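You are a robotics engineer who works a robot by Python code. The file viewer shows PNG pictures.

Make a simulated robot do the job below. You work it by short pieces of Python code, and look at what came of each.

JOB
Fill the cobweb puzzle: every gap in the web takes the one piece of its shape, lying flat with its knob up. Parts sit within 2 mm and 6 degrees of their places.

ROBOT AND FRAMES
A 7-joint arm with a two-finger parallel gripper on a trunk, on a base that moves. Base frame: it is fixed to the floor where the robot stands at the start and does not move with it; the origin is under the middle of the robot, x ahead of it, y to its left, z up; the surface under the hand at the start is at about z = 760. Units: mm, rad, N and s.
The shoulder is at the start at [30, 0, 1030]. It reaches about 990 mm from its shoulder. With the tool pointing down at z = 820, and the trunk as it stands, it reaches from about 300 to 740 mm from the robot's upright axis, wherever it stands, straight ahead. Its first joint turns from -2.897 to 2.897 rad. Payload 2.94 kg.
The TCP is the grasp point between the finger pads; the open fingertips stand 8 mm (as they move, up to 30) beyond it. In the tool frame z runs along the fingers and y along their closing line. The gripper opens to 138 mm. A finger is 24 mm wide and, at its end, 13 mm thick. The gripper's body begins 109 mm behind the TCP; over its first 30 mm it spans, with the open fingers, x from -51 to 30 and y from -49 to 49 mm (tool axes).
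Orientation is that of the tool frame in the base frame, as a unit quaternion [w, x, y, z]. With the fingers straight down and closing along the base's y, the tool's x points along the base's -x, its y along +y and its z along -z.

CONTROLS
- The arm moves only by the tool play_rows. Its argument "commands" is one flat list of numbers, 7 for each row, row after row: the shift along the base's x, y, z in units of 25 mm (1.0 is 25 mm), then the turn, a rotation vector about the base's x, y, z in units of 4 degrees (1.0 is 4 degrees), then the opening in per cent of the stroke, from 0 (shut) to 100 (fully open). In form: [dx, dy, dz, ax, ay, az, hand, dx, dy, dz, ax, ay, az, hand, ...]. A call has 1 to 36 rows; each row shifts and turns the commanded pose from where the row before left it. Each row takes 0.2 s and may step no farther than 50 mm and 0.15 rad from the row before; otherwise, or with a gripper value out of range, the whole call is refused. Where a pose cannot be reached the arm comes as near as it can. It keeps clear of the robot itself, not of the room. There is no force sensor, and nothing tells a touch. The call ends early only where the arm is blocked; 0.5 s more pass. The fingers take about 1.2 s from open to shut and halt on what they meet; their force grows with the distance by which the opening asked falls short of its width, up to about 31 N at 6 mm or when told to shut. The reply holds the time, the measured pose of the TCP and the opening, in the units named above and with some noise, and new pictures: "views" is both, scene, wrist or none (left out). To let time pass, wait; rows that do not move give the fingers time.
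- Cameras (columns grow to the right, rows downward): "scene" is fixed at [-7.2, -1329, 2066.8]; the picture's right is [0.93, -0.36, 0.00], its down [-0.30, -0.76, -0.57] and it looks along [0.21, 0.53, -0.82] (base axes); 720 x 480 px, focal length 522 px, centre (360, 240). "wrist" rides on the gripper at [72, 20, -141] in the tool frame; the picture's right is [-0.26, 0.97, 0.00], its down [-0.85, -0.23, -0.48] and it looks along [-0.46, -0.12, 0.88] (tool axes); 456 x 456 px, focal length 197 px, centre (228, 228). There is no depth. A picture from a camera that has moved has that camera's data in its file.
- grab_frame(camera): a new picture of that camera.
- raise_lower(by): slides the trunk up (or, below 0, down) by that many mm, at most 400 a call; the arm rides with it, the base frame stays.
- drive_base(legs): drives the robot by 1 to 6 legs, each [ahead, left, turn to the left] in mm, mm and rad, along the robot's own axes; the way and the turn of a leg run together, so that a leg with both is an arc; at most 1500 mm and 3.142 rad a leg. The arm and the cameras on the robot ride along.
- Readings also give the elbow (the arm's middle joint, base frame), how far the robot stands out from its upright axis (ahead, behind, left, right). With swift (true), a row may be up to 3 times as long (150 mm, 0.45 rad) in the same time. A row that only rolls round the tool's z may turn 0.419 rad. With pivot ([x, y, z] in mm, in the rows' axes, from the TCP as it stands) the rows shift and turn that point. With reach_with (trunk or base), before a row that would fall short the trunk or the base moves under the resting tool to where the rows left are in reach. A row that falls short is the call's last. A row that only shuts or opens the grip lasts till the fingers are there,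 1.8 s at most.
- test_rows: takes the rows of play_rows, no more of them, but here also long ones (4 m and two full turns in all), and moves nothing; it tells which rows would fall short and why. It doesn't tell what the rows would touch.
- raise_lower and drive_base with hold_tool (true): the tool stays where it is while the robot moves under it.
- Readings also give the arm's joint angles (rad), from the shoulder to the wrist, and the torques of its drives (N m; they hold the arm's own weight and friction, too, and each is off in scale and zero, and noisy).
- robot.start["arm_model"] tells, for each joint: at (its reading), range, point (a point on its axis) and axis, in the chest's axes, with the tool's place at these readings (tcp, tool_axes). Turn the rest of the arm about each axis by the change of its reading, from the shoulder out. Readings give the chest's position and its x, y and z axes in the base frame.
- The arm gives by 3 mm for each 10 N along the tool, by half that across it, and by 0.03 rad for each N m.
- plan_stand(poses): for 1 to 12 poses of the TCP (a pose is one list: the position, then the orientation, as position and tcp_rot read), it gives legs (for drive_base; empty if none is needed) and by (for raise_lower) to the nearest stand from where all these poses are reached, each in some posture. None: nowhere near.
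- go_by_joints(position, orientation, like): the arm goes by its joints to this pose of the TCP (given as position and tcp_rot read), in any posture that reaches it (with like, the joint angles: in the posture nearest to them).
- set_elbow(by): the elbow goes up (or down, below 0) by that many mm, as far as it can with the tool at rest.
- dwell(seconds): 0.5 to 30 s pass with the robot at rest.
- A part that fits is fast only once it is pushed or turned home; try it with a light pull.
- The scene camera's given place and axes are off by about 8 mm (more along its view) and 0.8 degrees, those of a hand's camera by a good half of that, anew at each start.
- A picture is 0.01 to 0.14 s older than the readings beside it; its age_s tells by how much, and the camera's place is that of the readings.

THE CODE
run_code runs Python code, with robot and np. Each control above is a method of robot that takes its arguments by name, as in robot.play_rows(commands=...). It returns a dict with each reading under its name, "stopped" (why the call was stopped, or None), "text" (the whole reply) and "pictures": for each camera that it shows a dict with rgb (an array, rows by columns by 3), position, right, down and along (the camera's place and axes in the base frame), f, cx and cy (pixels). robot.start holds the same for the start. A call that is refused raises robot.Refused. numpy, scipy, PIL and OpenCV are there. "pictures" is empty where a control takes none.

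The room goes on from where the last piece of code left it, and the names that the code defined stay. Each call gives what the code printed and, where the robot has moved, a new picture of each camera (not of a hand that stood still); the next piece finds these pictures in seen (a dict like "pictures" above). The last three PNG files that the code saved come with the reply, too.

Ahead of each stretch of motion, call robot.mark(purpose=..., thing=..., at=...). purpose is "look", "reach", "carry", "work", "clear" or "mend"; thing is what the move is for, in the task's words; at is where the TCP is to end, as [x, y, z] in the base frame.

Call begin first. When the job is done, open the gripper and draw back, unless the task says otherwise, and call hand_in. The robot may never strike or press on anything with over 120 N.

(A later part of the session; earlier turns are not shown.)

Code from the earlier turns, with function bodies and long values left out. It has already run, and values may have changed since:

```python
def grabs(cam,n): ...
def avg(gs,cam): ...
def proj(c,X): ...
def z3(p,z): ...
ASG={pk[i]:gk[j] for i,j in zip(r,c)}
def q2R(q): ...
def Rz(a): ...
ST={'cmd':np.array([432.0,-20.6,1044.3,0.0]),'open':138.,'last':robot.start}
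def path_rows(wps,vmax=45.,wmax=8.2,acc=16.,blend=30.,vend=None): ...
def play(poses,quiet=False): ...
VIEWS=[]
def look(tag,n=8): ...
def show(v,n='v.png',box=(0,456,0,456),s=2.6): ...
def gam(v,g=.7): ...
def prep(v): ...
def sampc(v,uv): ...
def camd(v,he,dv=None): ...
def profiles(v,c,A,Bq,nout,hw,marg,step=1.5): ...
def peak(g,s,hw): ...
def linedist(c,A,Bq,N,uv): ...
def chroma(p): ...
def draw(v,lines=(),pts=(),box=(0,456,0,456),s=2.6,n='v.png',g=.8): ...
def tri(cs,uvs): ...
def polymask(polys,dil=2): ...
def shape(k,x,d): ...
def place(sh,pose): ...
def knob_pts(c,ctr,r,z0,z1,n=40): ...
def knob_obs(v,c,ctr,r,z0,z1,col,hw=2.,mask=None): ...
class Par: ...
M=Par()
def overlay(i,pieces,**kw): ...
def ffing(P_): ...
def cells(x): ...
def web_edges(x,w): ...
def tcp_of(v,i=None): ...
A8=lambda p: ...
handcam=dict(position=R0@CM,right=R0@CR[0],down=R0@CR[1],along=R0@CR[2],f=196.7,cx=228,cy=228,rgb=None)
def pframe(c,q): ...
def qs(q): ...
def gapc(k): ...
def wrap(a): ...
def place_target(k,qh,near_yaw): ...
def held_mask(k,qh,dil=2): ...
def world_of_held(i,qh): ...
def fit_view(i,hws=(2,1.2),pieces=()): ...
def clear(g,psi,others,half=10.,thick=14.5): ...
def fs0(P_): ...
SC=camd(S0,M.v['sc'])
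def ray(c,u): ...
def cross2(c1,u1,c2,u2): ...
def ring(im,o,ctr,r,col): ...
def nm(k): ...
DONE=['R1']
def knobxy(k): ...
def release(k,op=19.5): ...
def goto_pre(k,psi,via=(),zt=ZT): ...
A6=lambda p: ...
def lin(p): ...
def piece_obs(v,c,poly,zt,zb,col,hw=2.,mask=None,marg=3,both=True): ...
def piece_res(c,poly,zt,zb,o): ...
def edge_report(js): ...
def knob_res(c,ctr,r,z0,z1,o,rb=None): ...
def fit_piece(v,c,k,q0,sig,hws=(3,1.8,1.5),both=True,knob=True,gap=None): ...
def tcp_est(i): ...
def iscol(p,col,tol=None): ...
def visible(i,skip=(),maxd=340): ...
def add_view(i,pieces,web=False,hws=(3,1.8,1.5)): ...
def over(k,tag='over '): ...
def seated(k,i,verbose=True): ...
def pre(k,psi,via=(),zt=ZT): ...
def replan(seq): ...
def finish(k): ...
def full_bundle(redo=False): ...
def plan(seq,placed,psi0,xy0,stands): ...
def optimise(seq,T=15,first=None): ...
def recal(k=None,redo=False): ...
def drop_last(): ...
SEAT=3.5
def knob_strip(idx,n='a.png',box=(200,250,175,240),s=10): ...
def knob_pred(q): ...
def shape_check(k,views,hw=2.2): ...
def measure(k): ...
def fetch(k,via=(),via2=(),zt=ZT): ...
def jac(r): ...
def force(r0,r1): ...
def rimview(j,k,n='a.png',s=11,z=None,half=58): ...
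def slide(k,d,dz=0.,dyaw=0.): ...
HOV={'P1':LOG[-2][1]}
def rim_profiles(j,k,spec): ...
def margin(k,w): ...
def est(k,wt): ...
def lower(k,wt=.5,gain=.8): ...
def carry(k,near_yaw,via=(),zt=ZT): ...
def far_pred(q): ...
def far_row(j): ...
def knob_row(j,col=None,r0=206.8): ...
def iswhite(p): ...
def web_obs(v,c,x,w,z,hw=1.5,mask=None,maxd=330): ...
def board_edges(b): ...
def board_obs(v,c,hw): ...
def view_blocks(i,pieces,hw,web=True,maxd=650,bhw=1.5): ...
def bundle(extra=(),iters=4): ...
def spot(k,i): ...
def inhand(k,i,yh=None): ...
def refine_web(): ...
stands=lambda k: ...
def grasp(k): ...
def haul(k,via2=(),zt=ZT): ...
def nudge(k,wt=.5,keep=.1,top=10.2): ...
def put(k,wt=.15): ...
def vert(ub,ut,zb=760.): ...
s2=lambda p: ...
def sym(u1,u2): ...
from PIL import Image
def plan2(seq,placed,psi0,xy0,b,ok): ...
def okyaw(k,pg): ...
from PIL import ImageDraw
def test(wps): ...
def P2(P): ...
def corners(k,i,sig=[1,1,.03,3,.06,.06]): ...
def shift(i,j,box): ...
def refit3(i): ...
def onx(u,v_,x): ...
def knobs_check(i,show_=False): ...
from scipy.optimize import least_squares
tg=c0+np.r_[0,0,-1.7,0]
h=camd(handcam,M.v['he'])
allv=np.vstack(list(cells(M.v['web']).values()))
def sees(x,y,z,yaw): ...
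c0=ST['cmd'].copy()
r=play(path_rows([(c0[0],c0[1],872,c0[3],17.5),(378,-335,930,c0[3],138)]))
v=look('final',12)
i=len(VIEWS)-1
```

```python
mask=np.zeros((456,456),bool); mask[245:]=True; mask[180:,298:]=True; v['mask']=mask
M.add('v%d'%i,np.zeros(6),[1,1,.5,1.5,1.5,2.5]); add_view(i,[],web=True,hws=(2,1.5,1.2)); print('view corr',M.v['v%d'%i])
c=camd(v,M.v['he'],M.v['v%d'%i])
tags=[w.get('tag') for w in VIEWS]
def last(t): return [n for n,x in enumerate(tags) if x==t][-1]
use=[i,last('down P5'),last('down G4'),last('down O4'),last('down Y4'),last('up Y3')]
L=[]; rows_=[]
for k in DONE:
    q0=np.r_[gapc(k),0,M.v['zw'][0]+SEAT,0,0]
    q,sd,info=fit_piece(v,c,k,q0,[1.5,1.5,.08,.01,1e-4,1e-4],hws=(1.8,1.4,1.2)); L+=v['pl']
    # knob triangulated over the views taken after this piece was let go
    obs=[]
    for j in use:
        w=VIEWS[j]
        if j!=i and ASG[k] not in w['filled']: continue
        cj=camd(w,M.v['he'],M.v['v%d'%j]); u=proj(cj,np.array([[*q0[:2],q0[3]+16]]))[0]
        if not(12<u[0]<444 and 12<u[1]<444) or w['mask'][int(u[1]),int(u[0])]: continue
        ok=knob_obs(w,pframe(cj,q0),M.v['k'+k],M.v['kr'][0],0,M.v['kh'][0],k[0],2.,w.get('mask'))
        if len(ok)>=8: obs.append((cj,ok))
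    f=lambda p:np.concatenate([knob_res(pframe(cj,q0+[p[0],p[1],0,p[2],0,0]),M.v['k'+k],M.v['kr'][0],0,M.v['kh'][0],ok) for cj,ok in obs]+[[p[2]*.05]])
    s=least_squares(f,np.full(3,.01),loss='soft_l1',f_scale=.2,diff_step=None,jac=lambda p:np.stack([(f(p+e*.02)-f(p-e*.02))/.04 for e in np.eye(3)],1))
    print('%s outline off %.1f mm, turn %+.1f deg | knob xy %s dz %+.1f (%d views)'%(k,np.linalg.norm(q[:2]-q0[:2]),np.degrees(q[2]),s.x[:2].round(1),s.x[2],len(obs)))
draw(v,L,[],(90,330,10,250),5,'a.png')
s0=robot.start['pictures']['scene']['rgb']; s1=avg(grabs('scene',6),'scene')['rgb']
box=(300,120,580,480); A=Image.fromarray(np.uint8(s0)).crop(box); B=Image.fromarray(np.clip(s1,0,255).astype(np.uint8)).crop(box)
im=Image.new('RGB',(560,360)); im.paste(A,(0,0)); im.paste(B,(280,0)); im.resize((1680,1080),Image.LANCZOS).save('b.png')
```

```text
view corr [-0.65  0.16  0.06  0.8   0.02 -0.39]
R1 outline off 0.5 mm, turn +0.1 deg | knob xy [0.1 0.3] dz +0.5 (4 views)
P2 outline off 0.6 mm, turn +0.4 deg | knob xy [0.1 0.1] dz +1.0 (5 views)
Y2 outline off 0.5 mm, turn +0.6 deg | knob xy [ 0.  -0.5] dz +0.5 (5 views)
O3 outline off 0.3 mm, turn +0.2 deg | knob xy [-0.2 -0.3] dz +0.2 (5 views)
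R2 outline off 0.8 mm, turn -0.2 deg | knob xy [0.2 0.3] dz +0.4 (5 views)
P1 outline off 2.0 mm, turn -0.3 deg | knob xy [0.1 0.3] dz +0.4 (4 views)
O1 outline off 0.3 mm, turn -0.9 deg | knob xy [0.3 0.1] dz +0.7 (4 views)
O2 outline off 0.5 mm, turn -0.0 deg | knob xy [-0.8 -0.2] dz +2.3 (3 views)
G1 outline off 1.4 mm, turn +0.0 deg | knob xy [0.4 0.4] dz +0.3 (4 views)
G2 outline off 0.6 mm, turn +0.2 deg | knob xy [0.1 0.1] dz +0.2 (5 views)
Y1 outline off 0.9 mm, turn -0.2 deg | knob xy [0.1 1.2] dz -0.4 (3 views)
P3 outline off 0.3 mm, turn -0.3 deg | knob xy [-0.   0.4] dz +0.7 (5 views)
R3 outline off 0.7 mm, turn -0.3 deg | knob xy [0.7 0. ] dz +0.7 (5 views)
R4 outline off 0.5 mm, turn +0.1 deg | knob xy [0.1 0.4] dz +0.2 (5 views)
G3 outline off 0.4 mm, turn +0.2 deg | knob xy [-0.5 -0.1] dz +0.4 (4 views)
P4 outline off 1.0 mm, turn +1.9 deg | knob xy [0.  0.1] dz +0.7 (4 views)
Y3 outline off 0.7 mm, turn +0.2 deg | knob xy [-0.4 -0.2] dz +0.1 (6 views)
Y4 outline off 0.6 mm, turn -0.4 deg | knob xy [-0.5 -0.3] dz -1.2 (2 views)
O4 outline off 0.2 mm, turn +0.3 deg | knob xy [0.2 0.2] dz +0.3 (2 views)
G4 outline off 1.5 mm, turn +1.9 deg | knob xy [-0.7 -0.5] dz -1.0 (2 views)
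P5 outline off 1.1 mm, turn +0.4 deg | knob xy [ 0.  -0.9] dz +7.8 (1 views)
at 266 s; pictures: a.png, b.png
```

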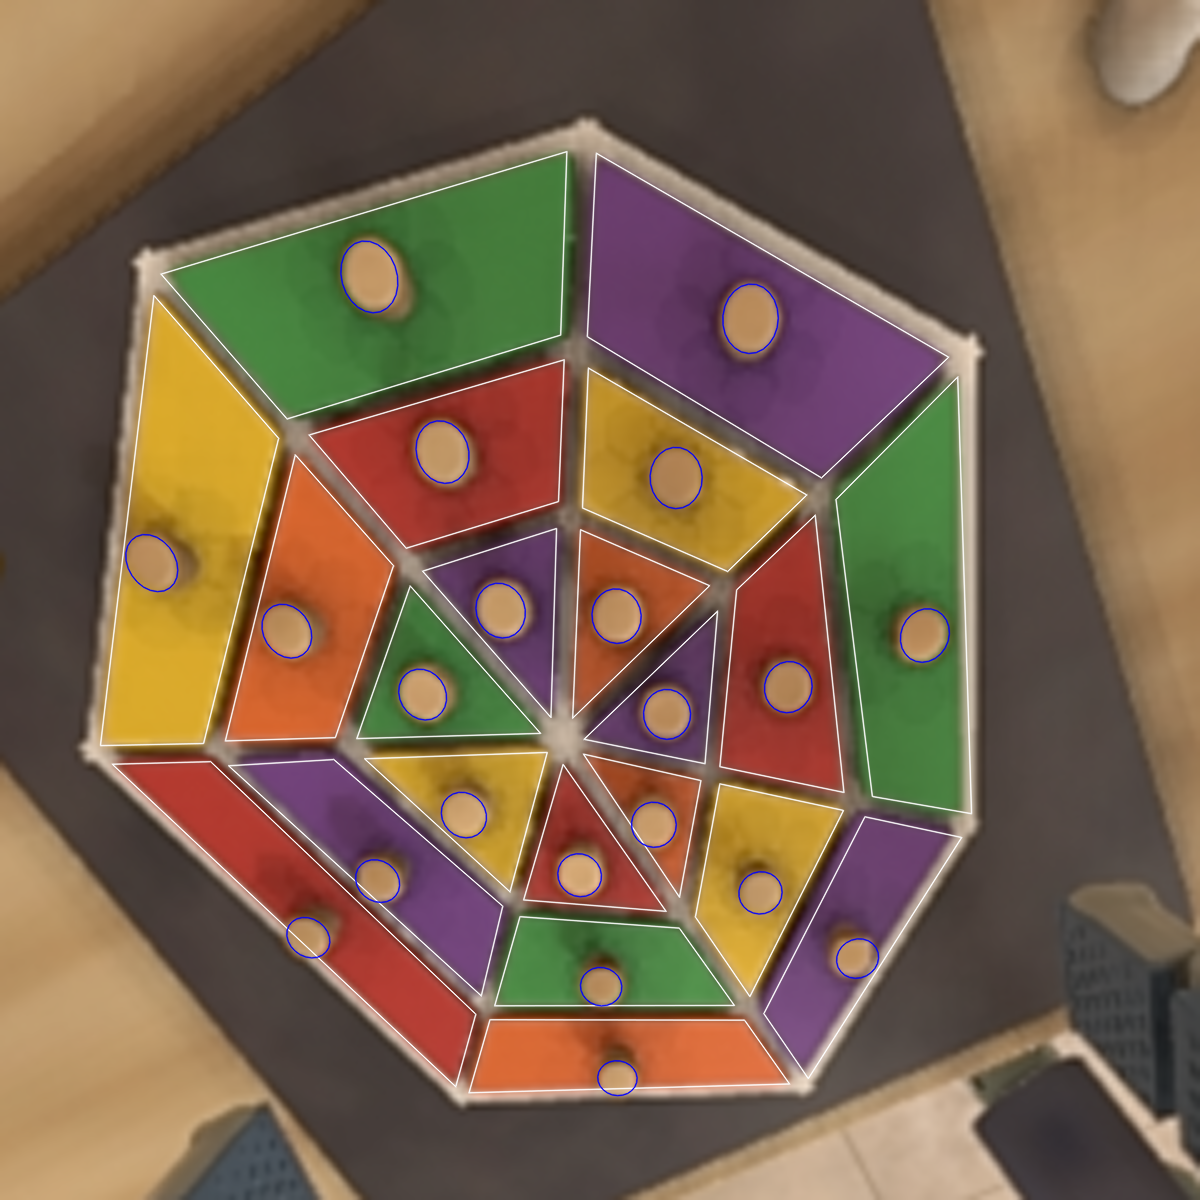

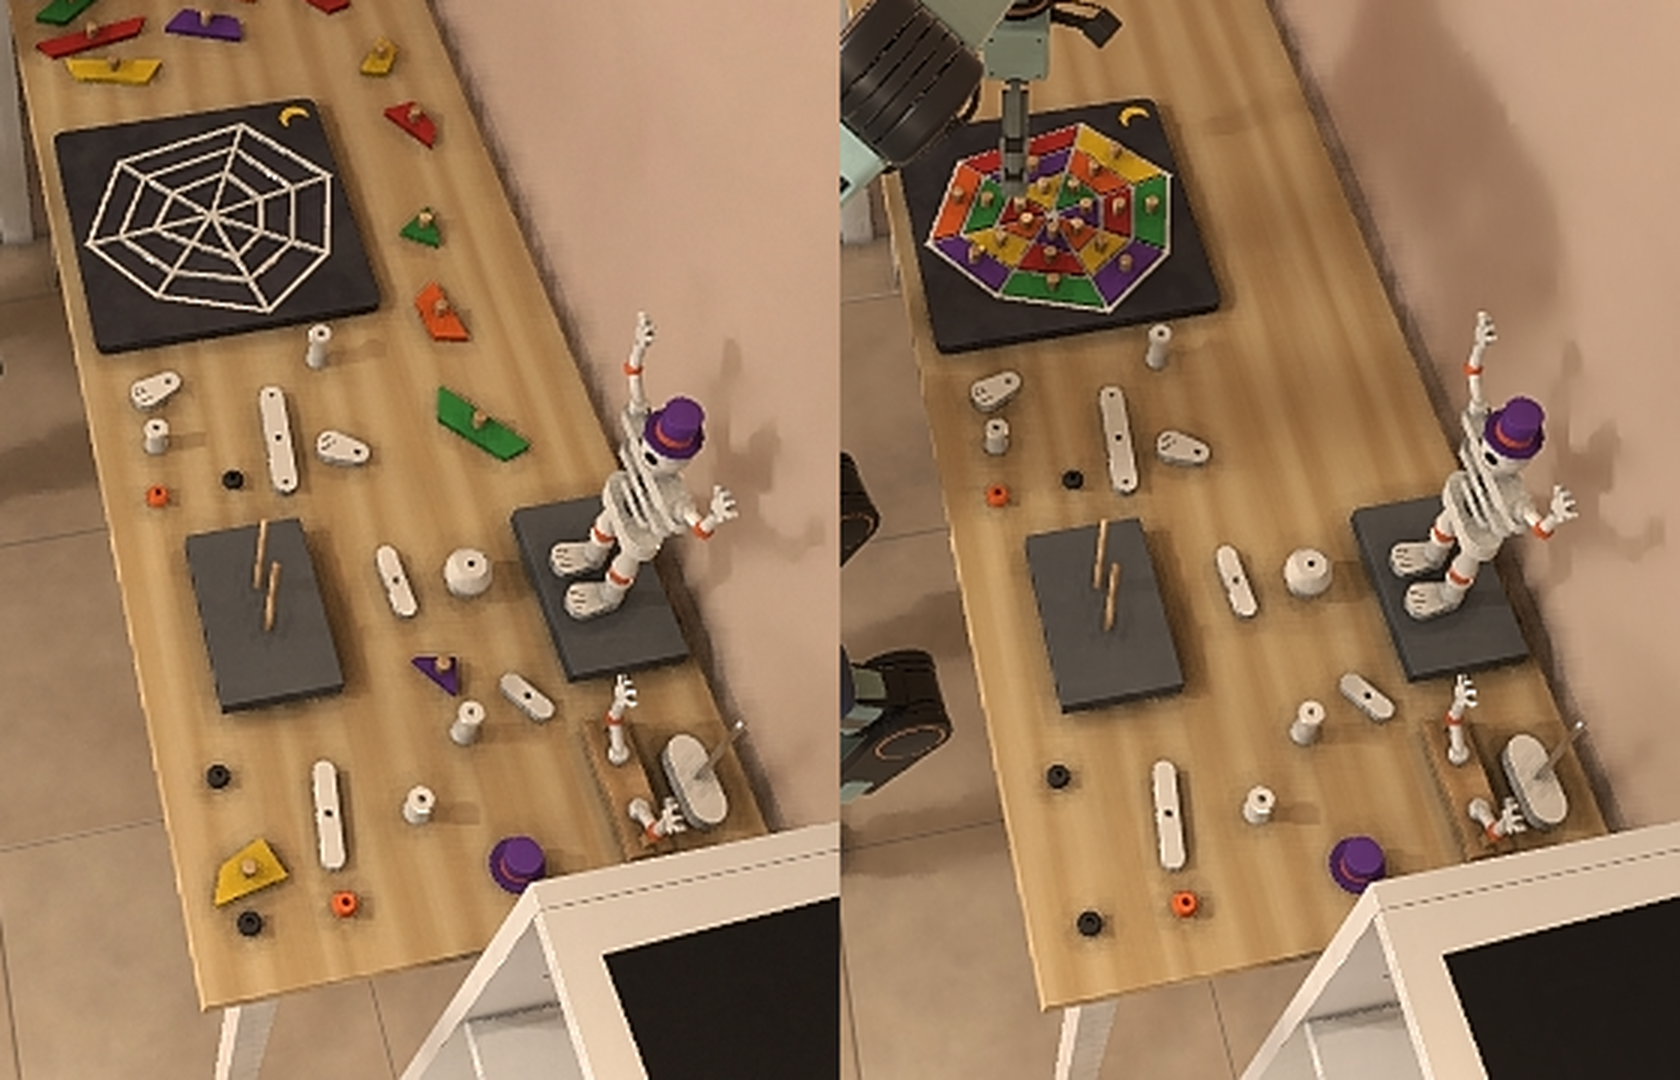

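```python
def tri(k,js):
    q0=np.r_[gapc(k),0,M.v['zw'][0]+SEAT,0,0]; obs=[]
    for j in js:
        w=VIEWS[j]; cj=camd(w,M.v['he'],M.v['v%d'%j]); u=proj(cj,np.array([[*q0[:2],q0[3]+16]]))[0]
        if not(12<u[0]<444 and 12<u[1]<444) or w['mask'][int(u[1]),int(u[0])]: continue
        ok=knob_obs(w,pframe(cj,q0),M.v['k'+k],M.v['kr'][0],0,M.v['kh'][0],k[0],2.,w.get('mask'))
        if len(ok)>=12: obs.append((cj,ok))
    f=lambda p:np.concatenate([knob_res(pframe(cj,q0+[p[0],p[1],0,p[2],0,0]),M.v['k'+k],M.v['kr'][0],0,M.v['kh'][0],ok) for cj,ok in obs])
    s=least_squares(f,np.full(3,.01),loss='soft_l1',f_scale=.2,jac=lambda p:np.stack([(f(p+e*.02)-f(p-e*.02))/.04 for e in np.eye(3)],1))
    print(k,'knob offset',s.x.round(1),len(obs),'views; camera spread',np.ptp([c_['position'] for c_,_ in obs],axis=0).round())
for k in('O2','P1','G1','Y1','G2'):
    tri(k,[j for j,w in enumerate(VIEWS) if (w.get('tag') or '')[:4] in('down','fina','up Y') and ASG[k] in w.get('filled',[]) and 'v%d'%j in M.v])
S=avg(grabs('scene',24),'scene')['rgb'].astype(float)
lin=S[...,2]*.5+S[...,1]*.5
for k in['P1','P2','P3','P5','O1','O2','O3','O4','G4','R4']:
    P=np.r_[gapc(k),M.v['zw'][0]+SEAT+13]; u=proj(SC,P[None])[0]; u2=proj(SC,(P+[0,0,1])[None])[0]
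    yy,xx=np.mgrid[int(u[1])-5:int(u[1])+7,int(u[0])-5:int(u[0])+7]; px=S[yy,xx]
    ref=np.array([205,160,110.]); wgt=np.exp(-((px-ref)**2).sum(-1)/(2*38**2)); m=u.copy()
    for _ in range(6):
        ww=wgt*np.exp(-((xx-m[0])**2+(yy-m[1])**2)/(2*2.**2)); m=np.array([(ww*xx).sum(),(ww*yy).sum()])/ww.sum()
    d=u2-u; print(k,'scene knob residual px',(m-u).round(2),'as height %+.1f mm'%((m-u)@d/(d@d)))
im=Image.fromarray(np.clip(S,0,255).astype(np.uint8)).crop((324,156,420,232)).resize((1152,912),Image.LANCZOS); d=ImageDraw.Draw(im)
for k in DONE:
    u=proj(SC,np.r_[gapc(k),M.v['zw'][0]+SEAT+16][None])[0]; x,y=12*(u[0]+.5-324),12*(u[1]+.5-156); d.ellipse([x-3,y-3,x+3,y+3],outline=(0,255,255),width=2)
im.save('a.png')
```

```text
O2 knob offset [-0.1  0.3  0. ] 6 views; camera spread [154. 278. 121.]
P1 knob offset [0.2 0.3 0.4] 17 views; camera spread [247. 278. 121.]
G1 knob offset [0.3 0.4 0.6] 10 views; camera spread [151. 224. 121.]
Y1 knob offset [-0.3  0.6  0.4] 10 views; camera spread [114. 278. 121.]
G2 knob offset [0.1 0.1 0.4] 15 views; camera spread [226. 278. 121.]
P1 scene knob residual px [-0.44 -0.97] as height +4.9 mm
P2 scene knob residual px [ 0.16 -0.89] as height +4.4 mm
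P3 scene knob residual px [-0.57 -0.32] as height +1.3 mm
P5 scene knob residual px [-0.05 -3.6 ] as height +17.8 mm
O1 scene knob residual px [-0.19 -0.97] as height +4.8 mm
O2 scene knob residual px [-0.7  -0.97] as height +4.9 mm
O3 scene knob residual px [-0.31 -0.77] as height +3.7 mm
O4 scene knob residual px [-0.14 -1.02] as height +4.9 mm
G4 scene knob residual px [-0.6  -0.66] as height +3.2 mm
R4 scene knob residual px [-0.43 -1.07] as height +5.3 mm
at 266 s; pictures: a.png
```

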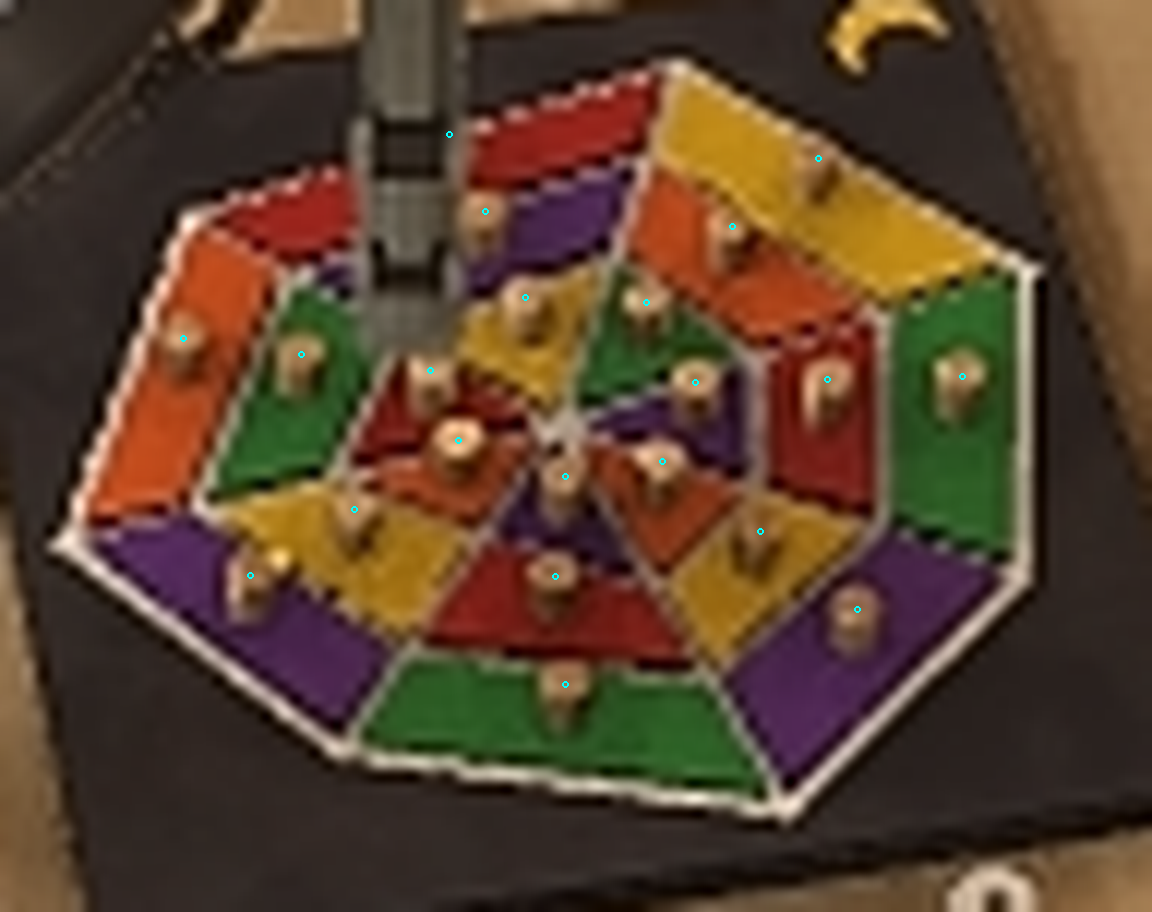

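```python
from scipy.ndimage import map_coordinates
def patch(u,dy=0,dx=0):
    yy,xx=np.mgrid[-1:4.6:.25,-2.5:2.6:.25]; return np.stack([map_coordinates(S[...,ch],[yy+u[1]+dy,xx+u[0]+dx],order=3) for ch in range(3)],-1)
U={k:proj(SC,np.r_[gapc(k),M.v['zw'][0]+SEAT+16][None])[0] for k in DONE}
for ref in['P2','P3','P1']:
    T=patch(U[ref])[...,:2]; T=(T-T.mean())/T.std(); best=[]
    for dy in np.arange(-1.5,1.51,.1):
        for dx in np.arange(-.6,.61,.2):
            A=patch(U['P5'],dy,dx)[...,:2]; A=(A-A.mean())/A.std(); best.append(((A*T).mean(),dy,dx))
    b=max(best); print(ref,'corr %.2f dy %.1f px -> triangle higher by %.1f mm'%(b[0],b[1],-b[1]/.2))
```

```text
P2 corr 0.89 dy 0.3 px -> triangle higher by -1.5 mm
P3 corr 0.93 dy 0.1 px -> triangle higher by -0.5 mm
P1 corr 0.84 dy 0.3 px -> triangle higher by -1.5 mm
at 266 s; pictures: none, as the robot has not moved
```

Request:
hand_in()

```text
Handed in.
```

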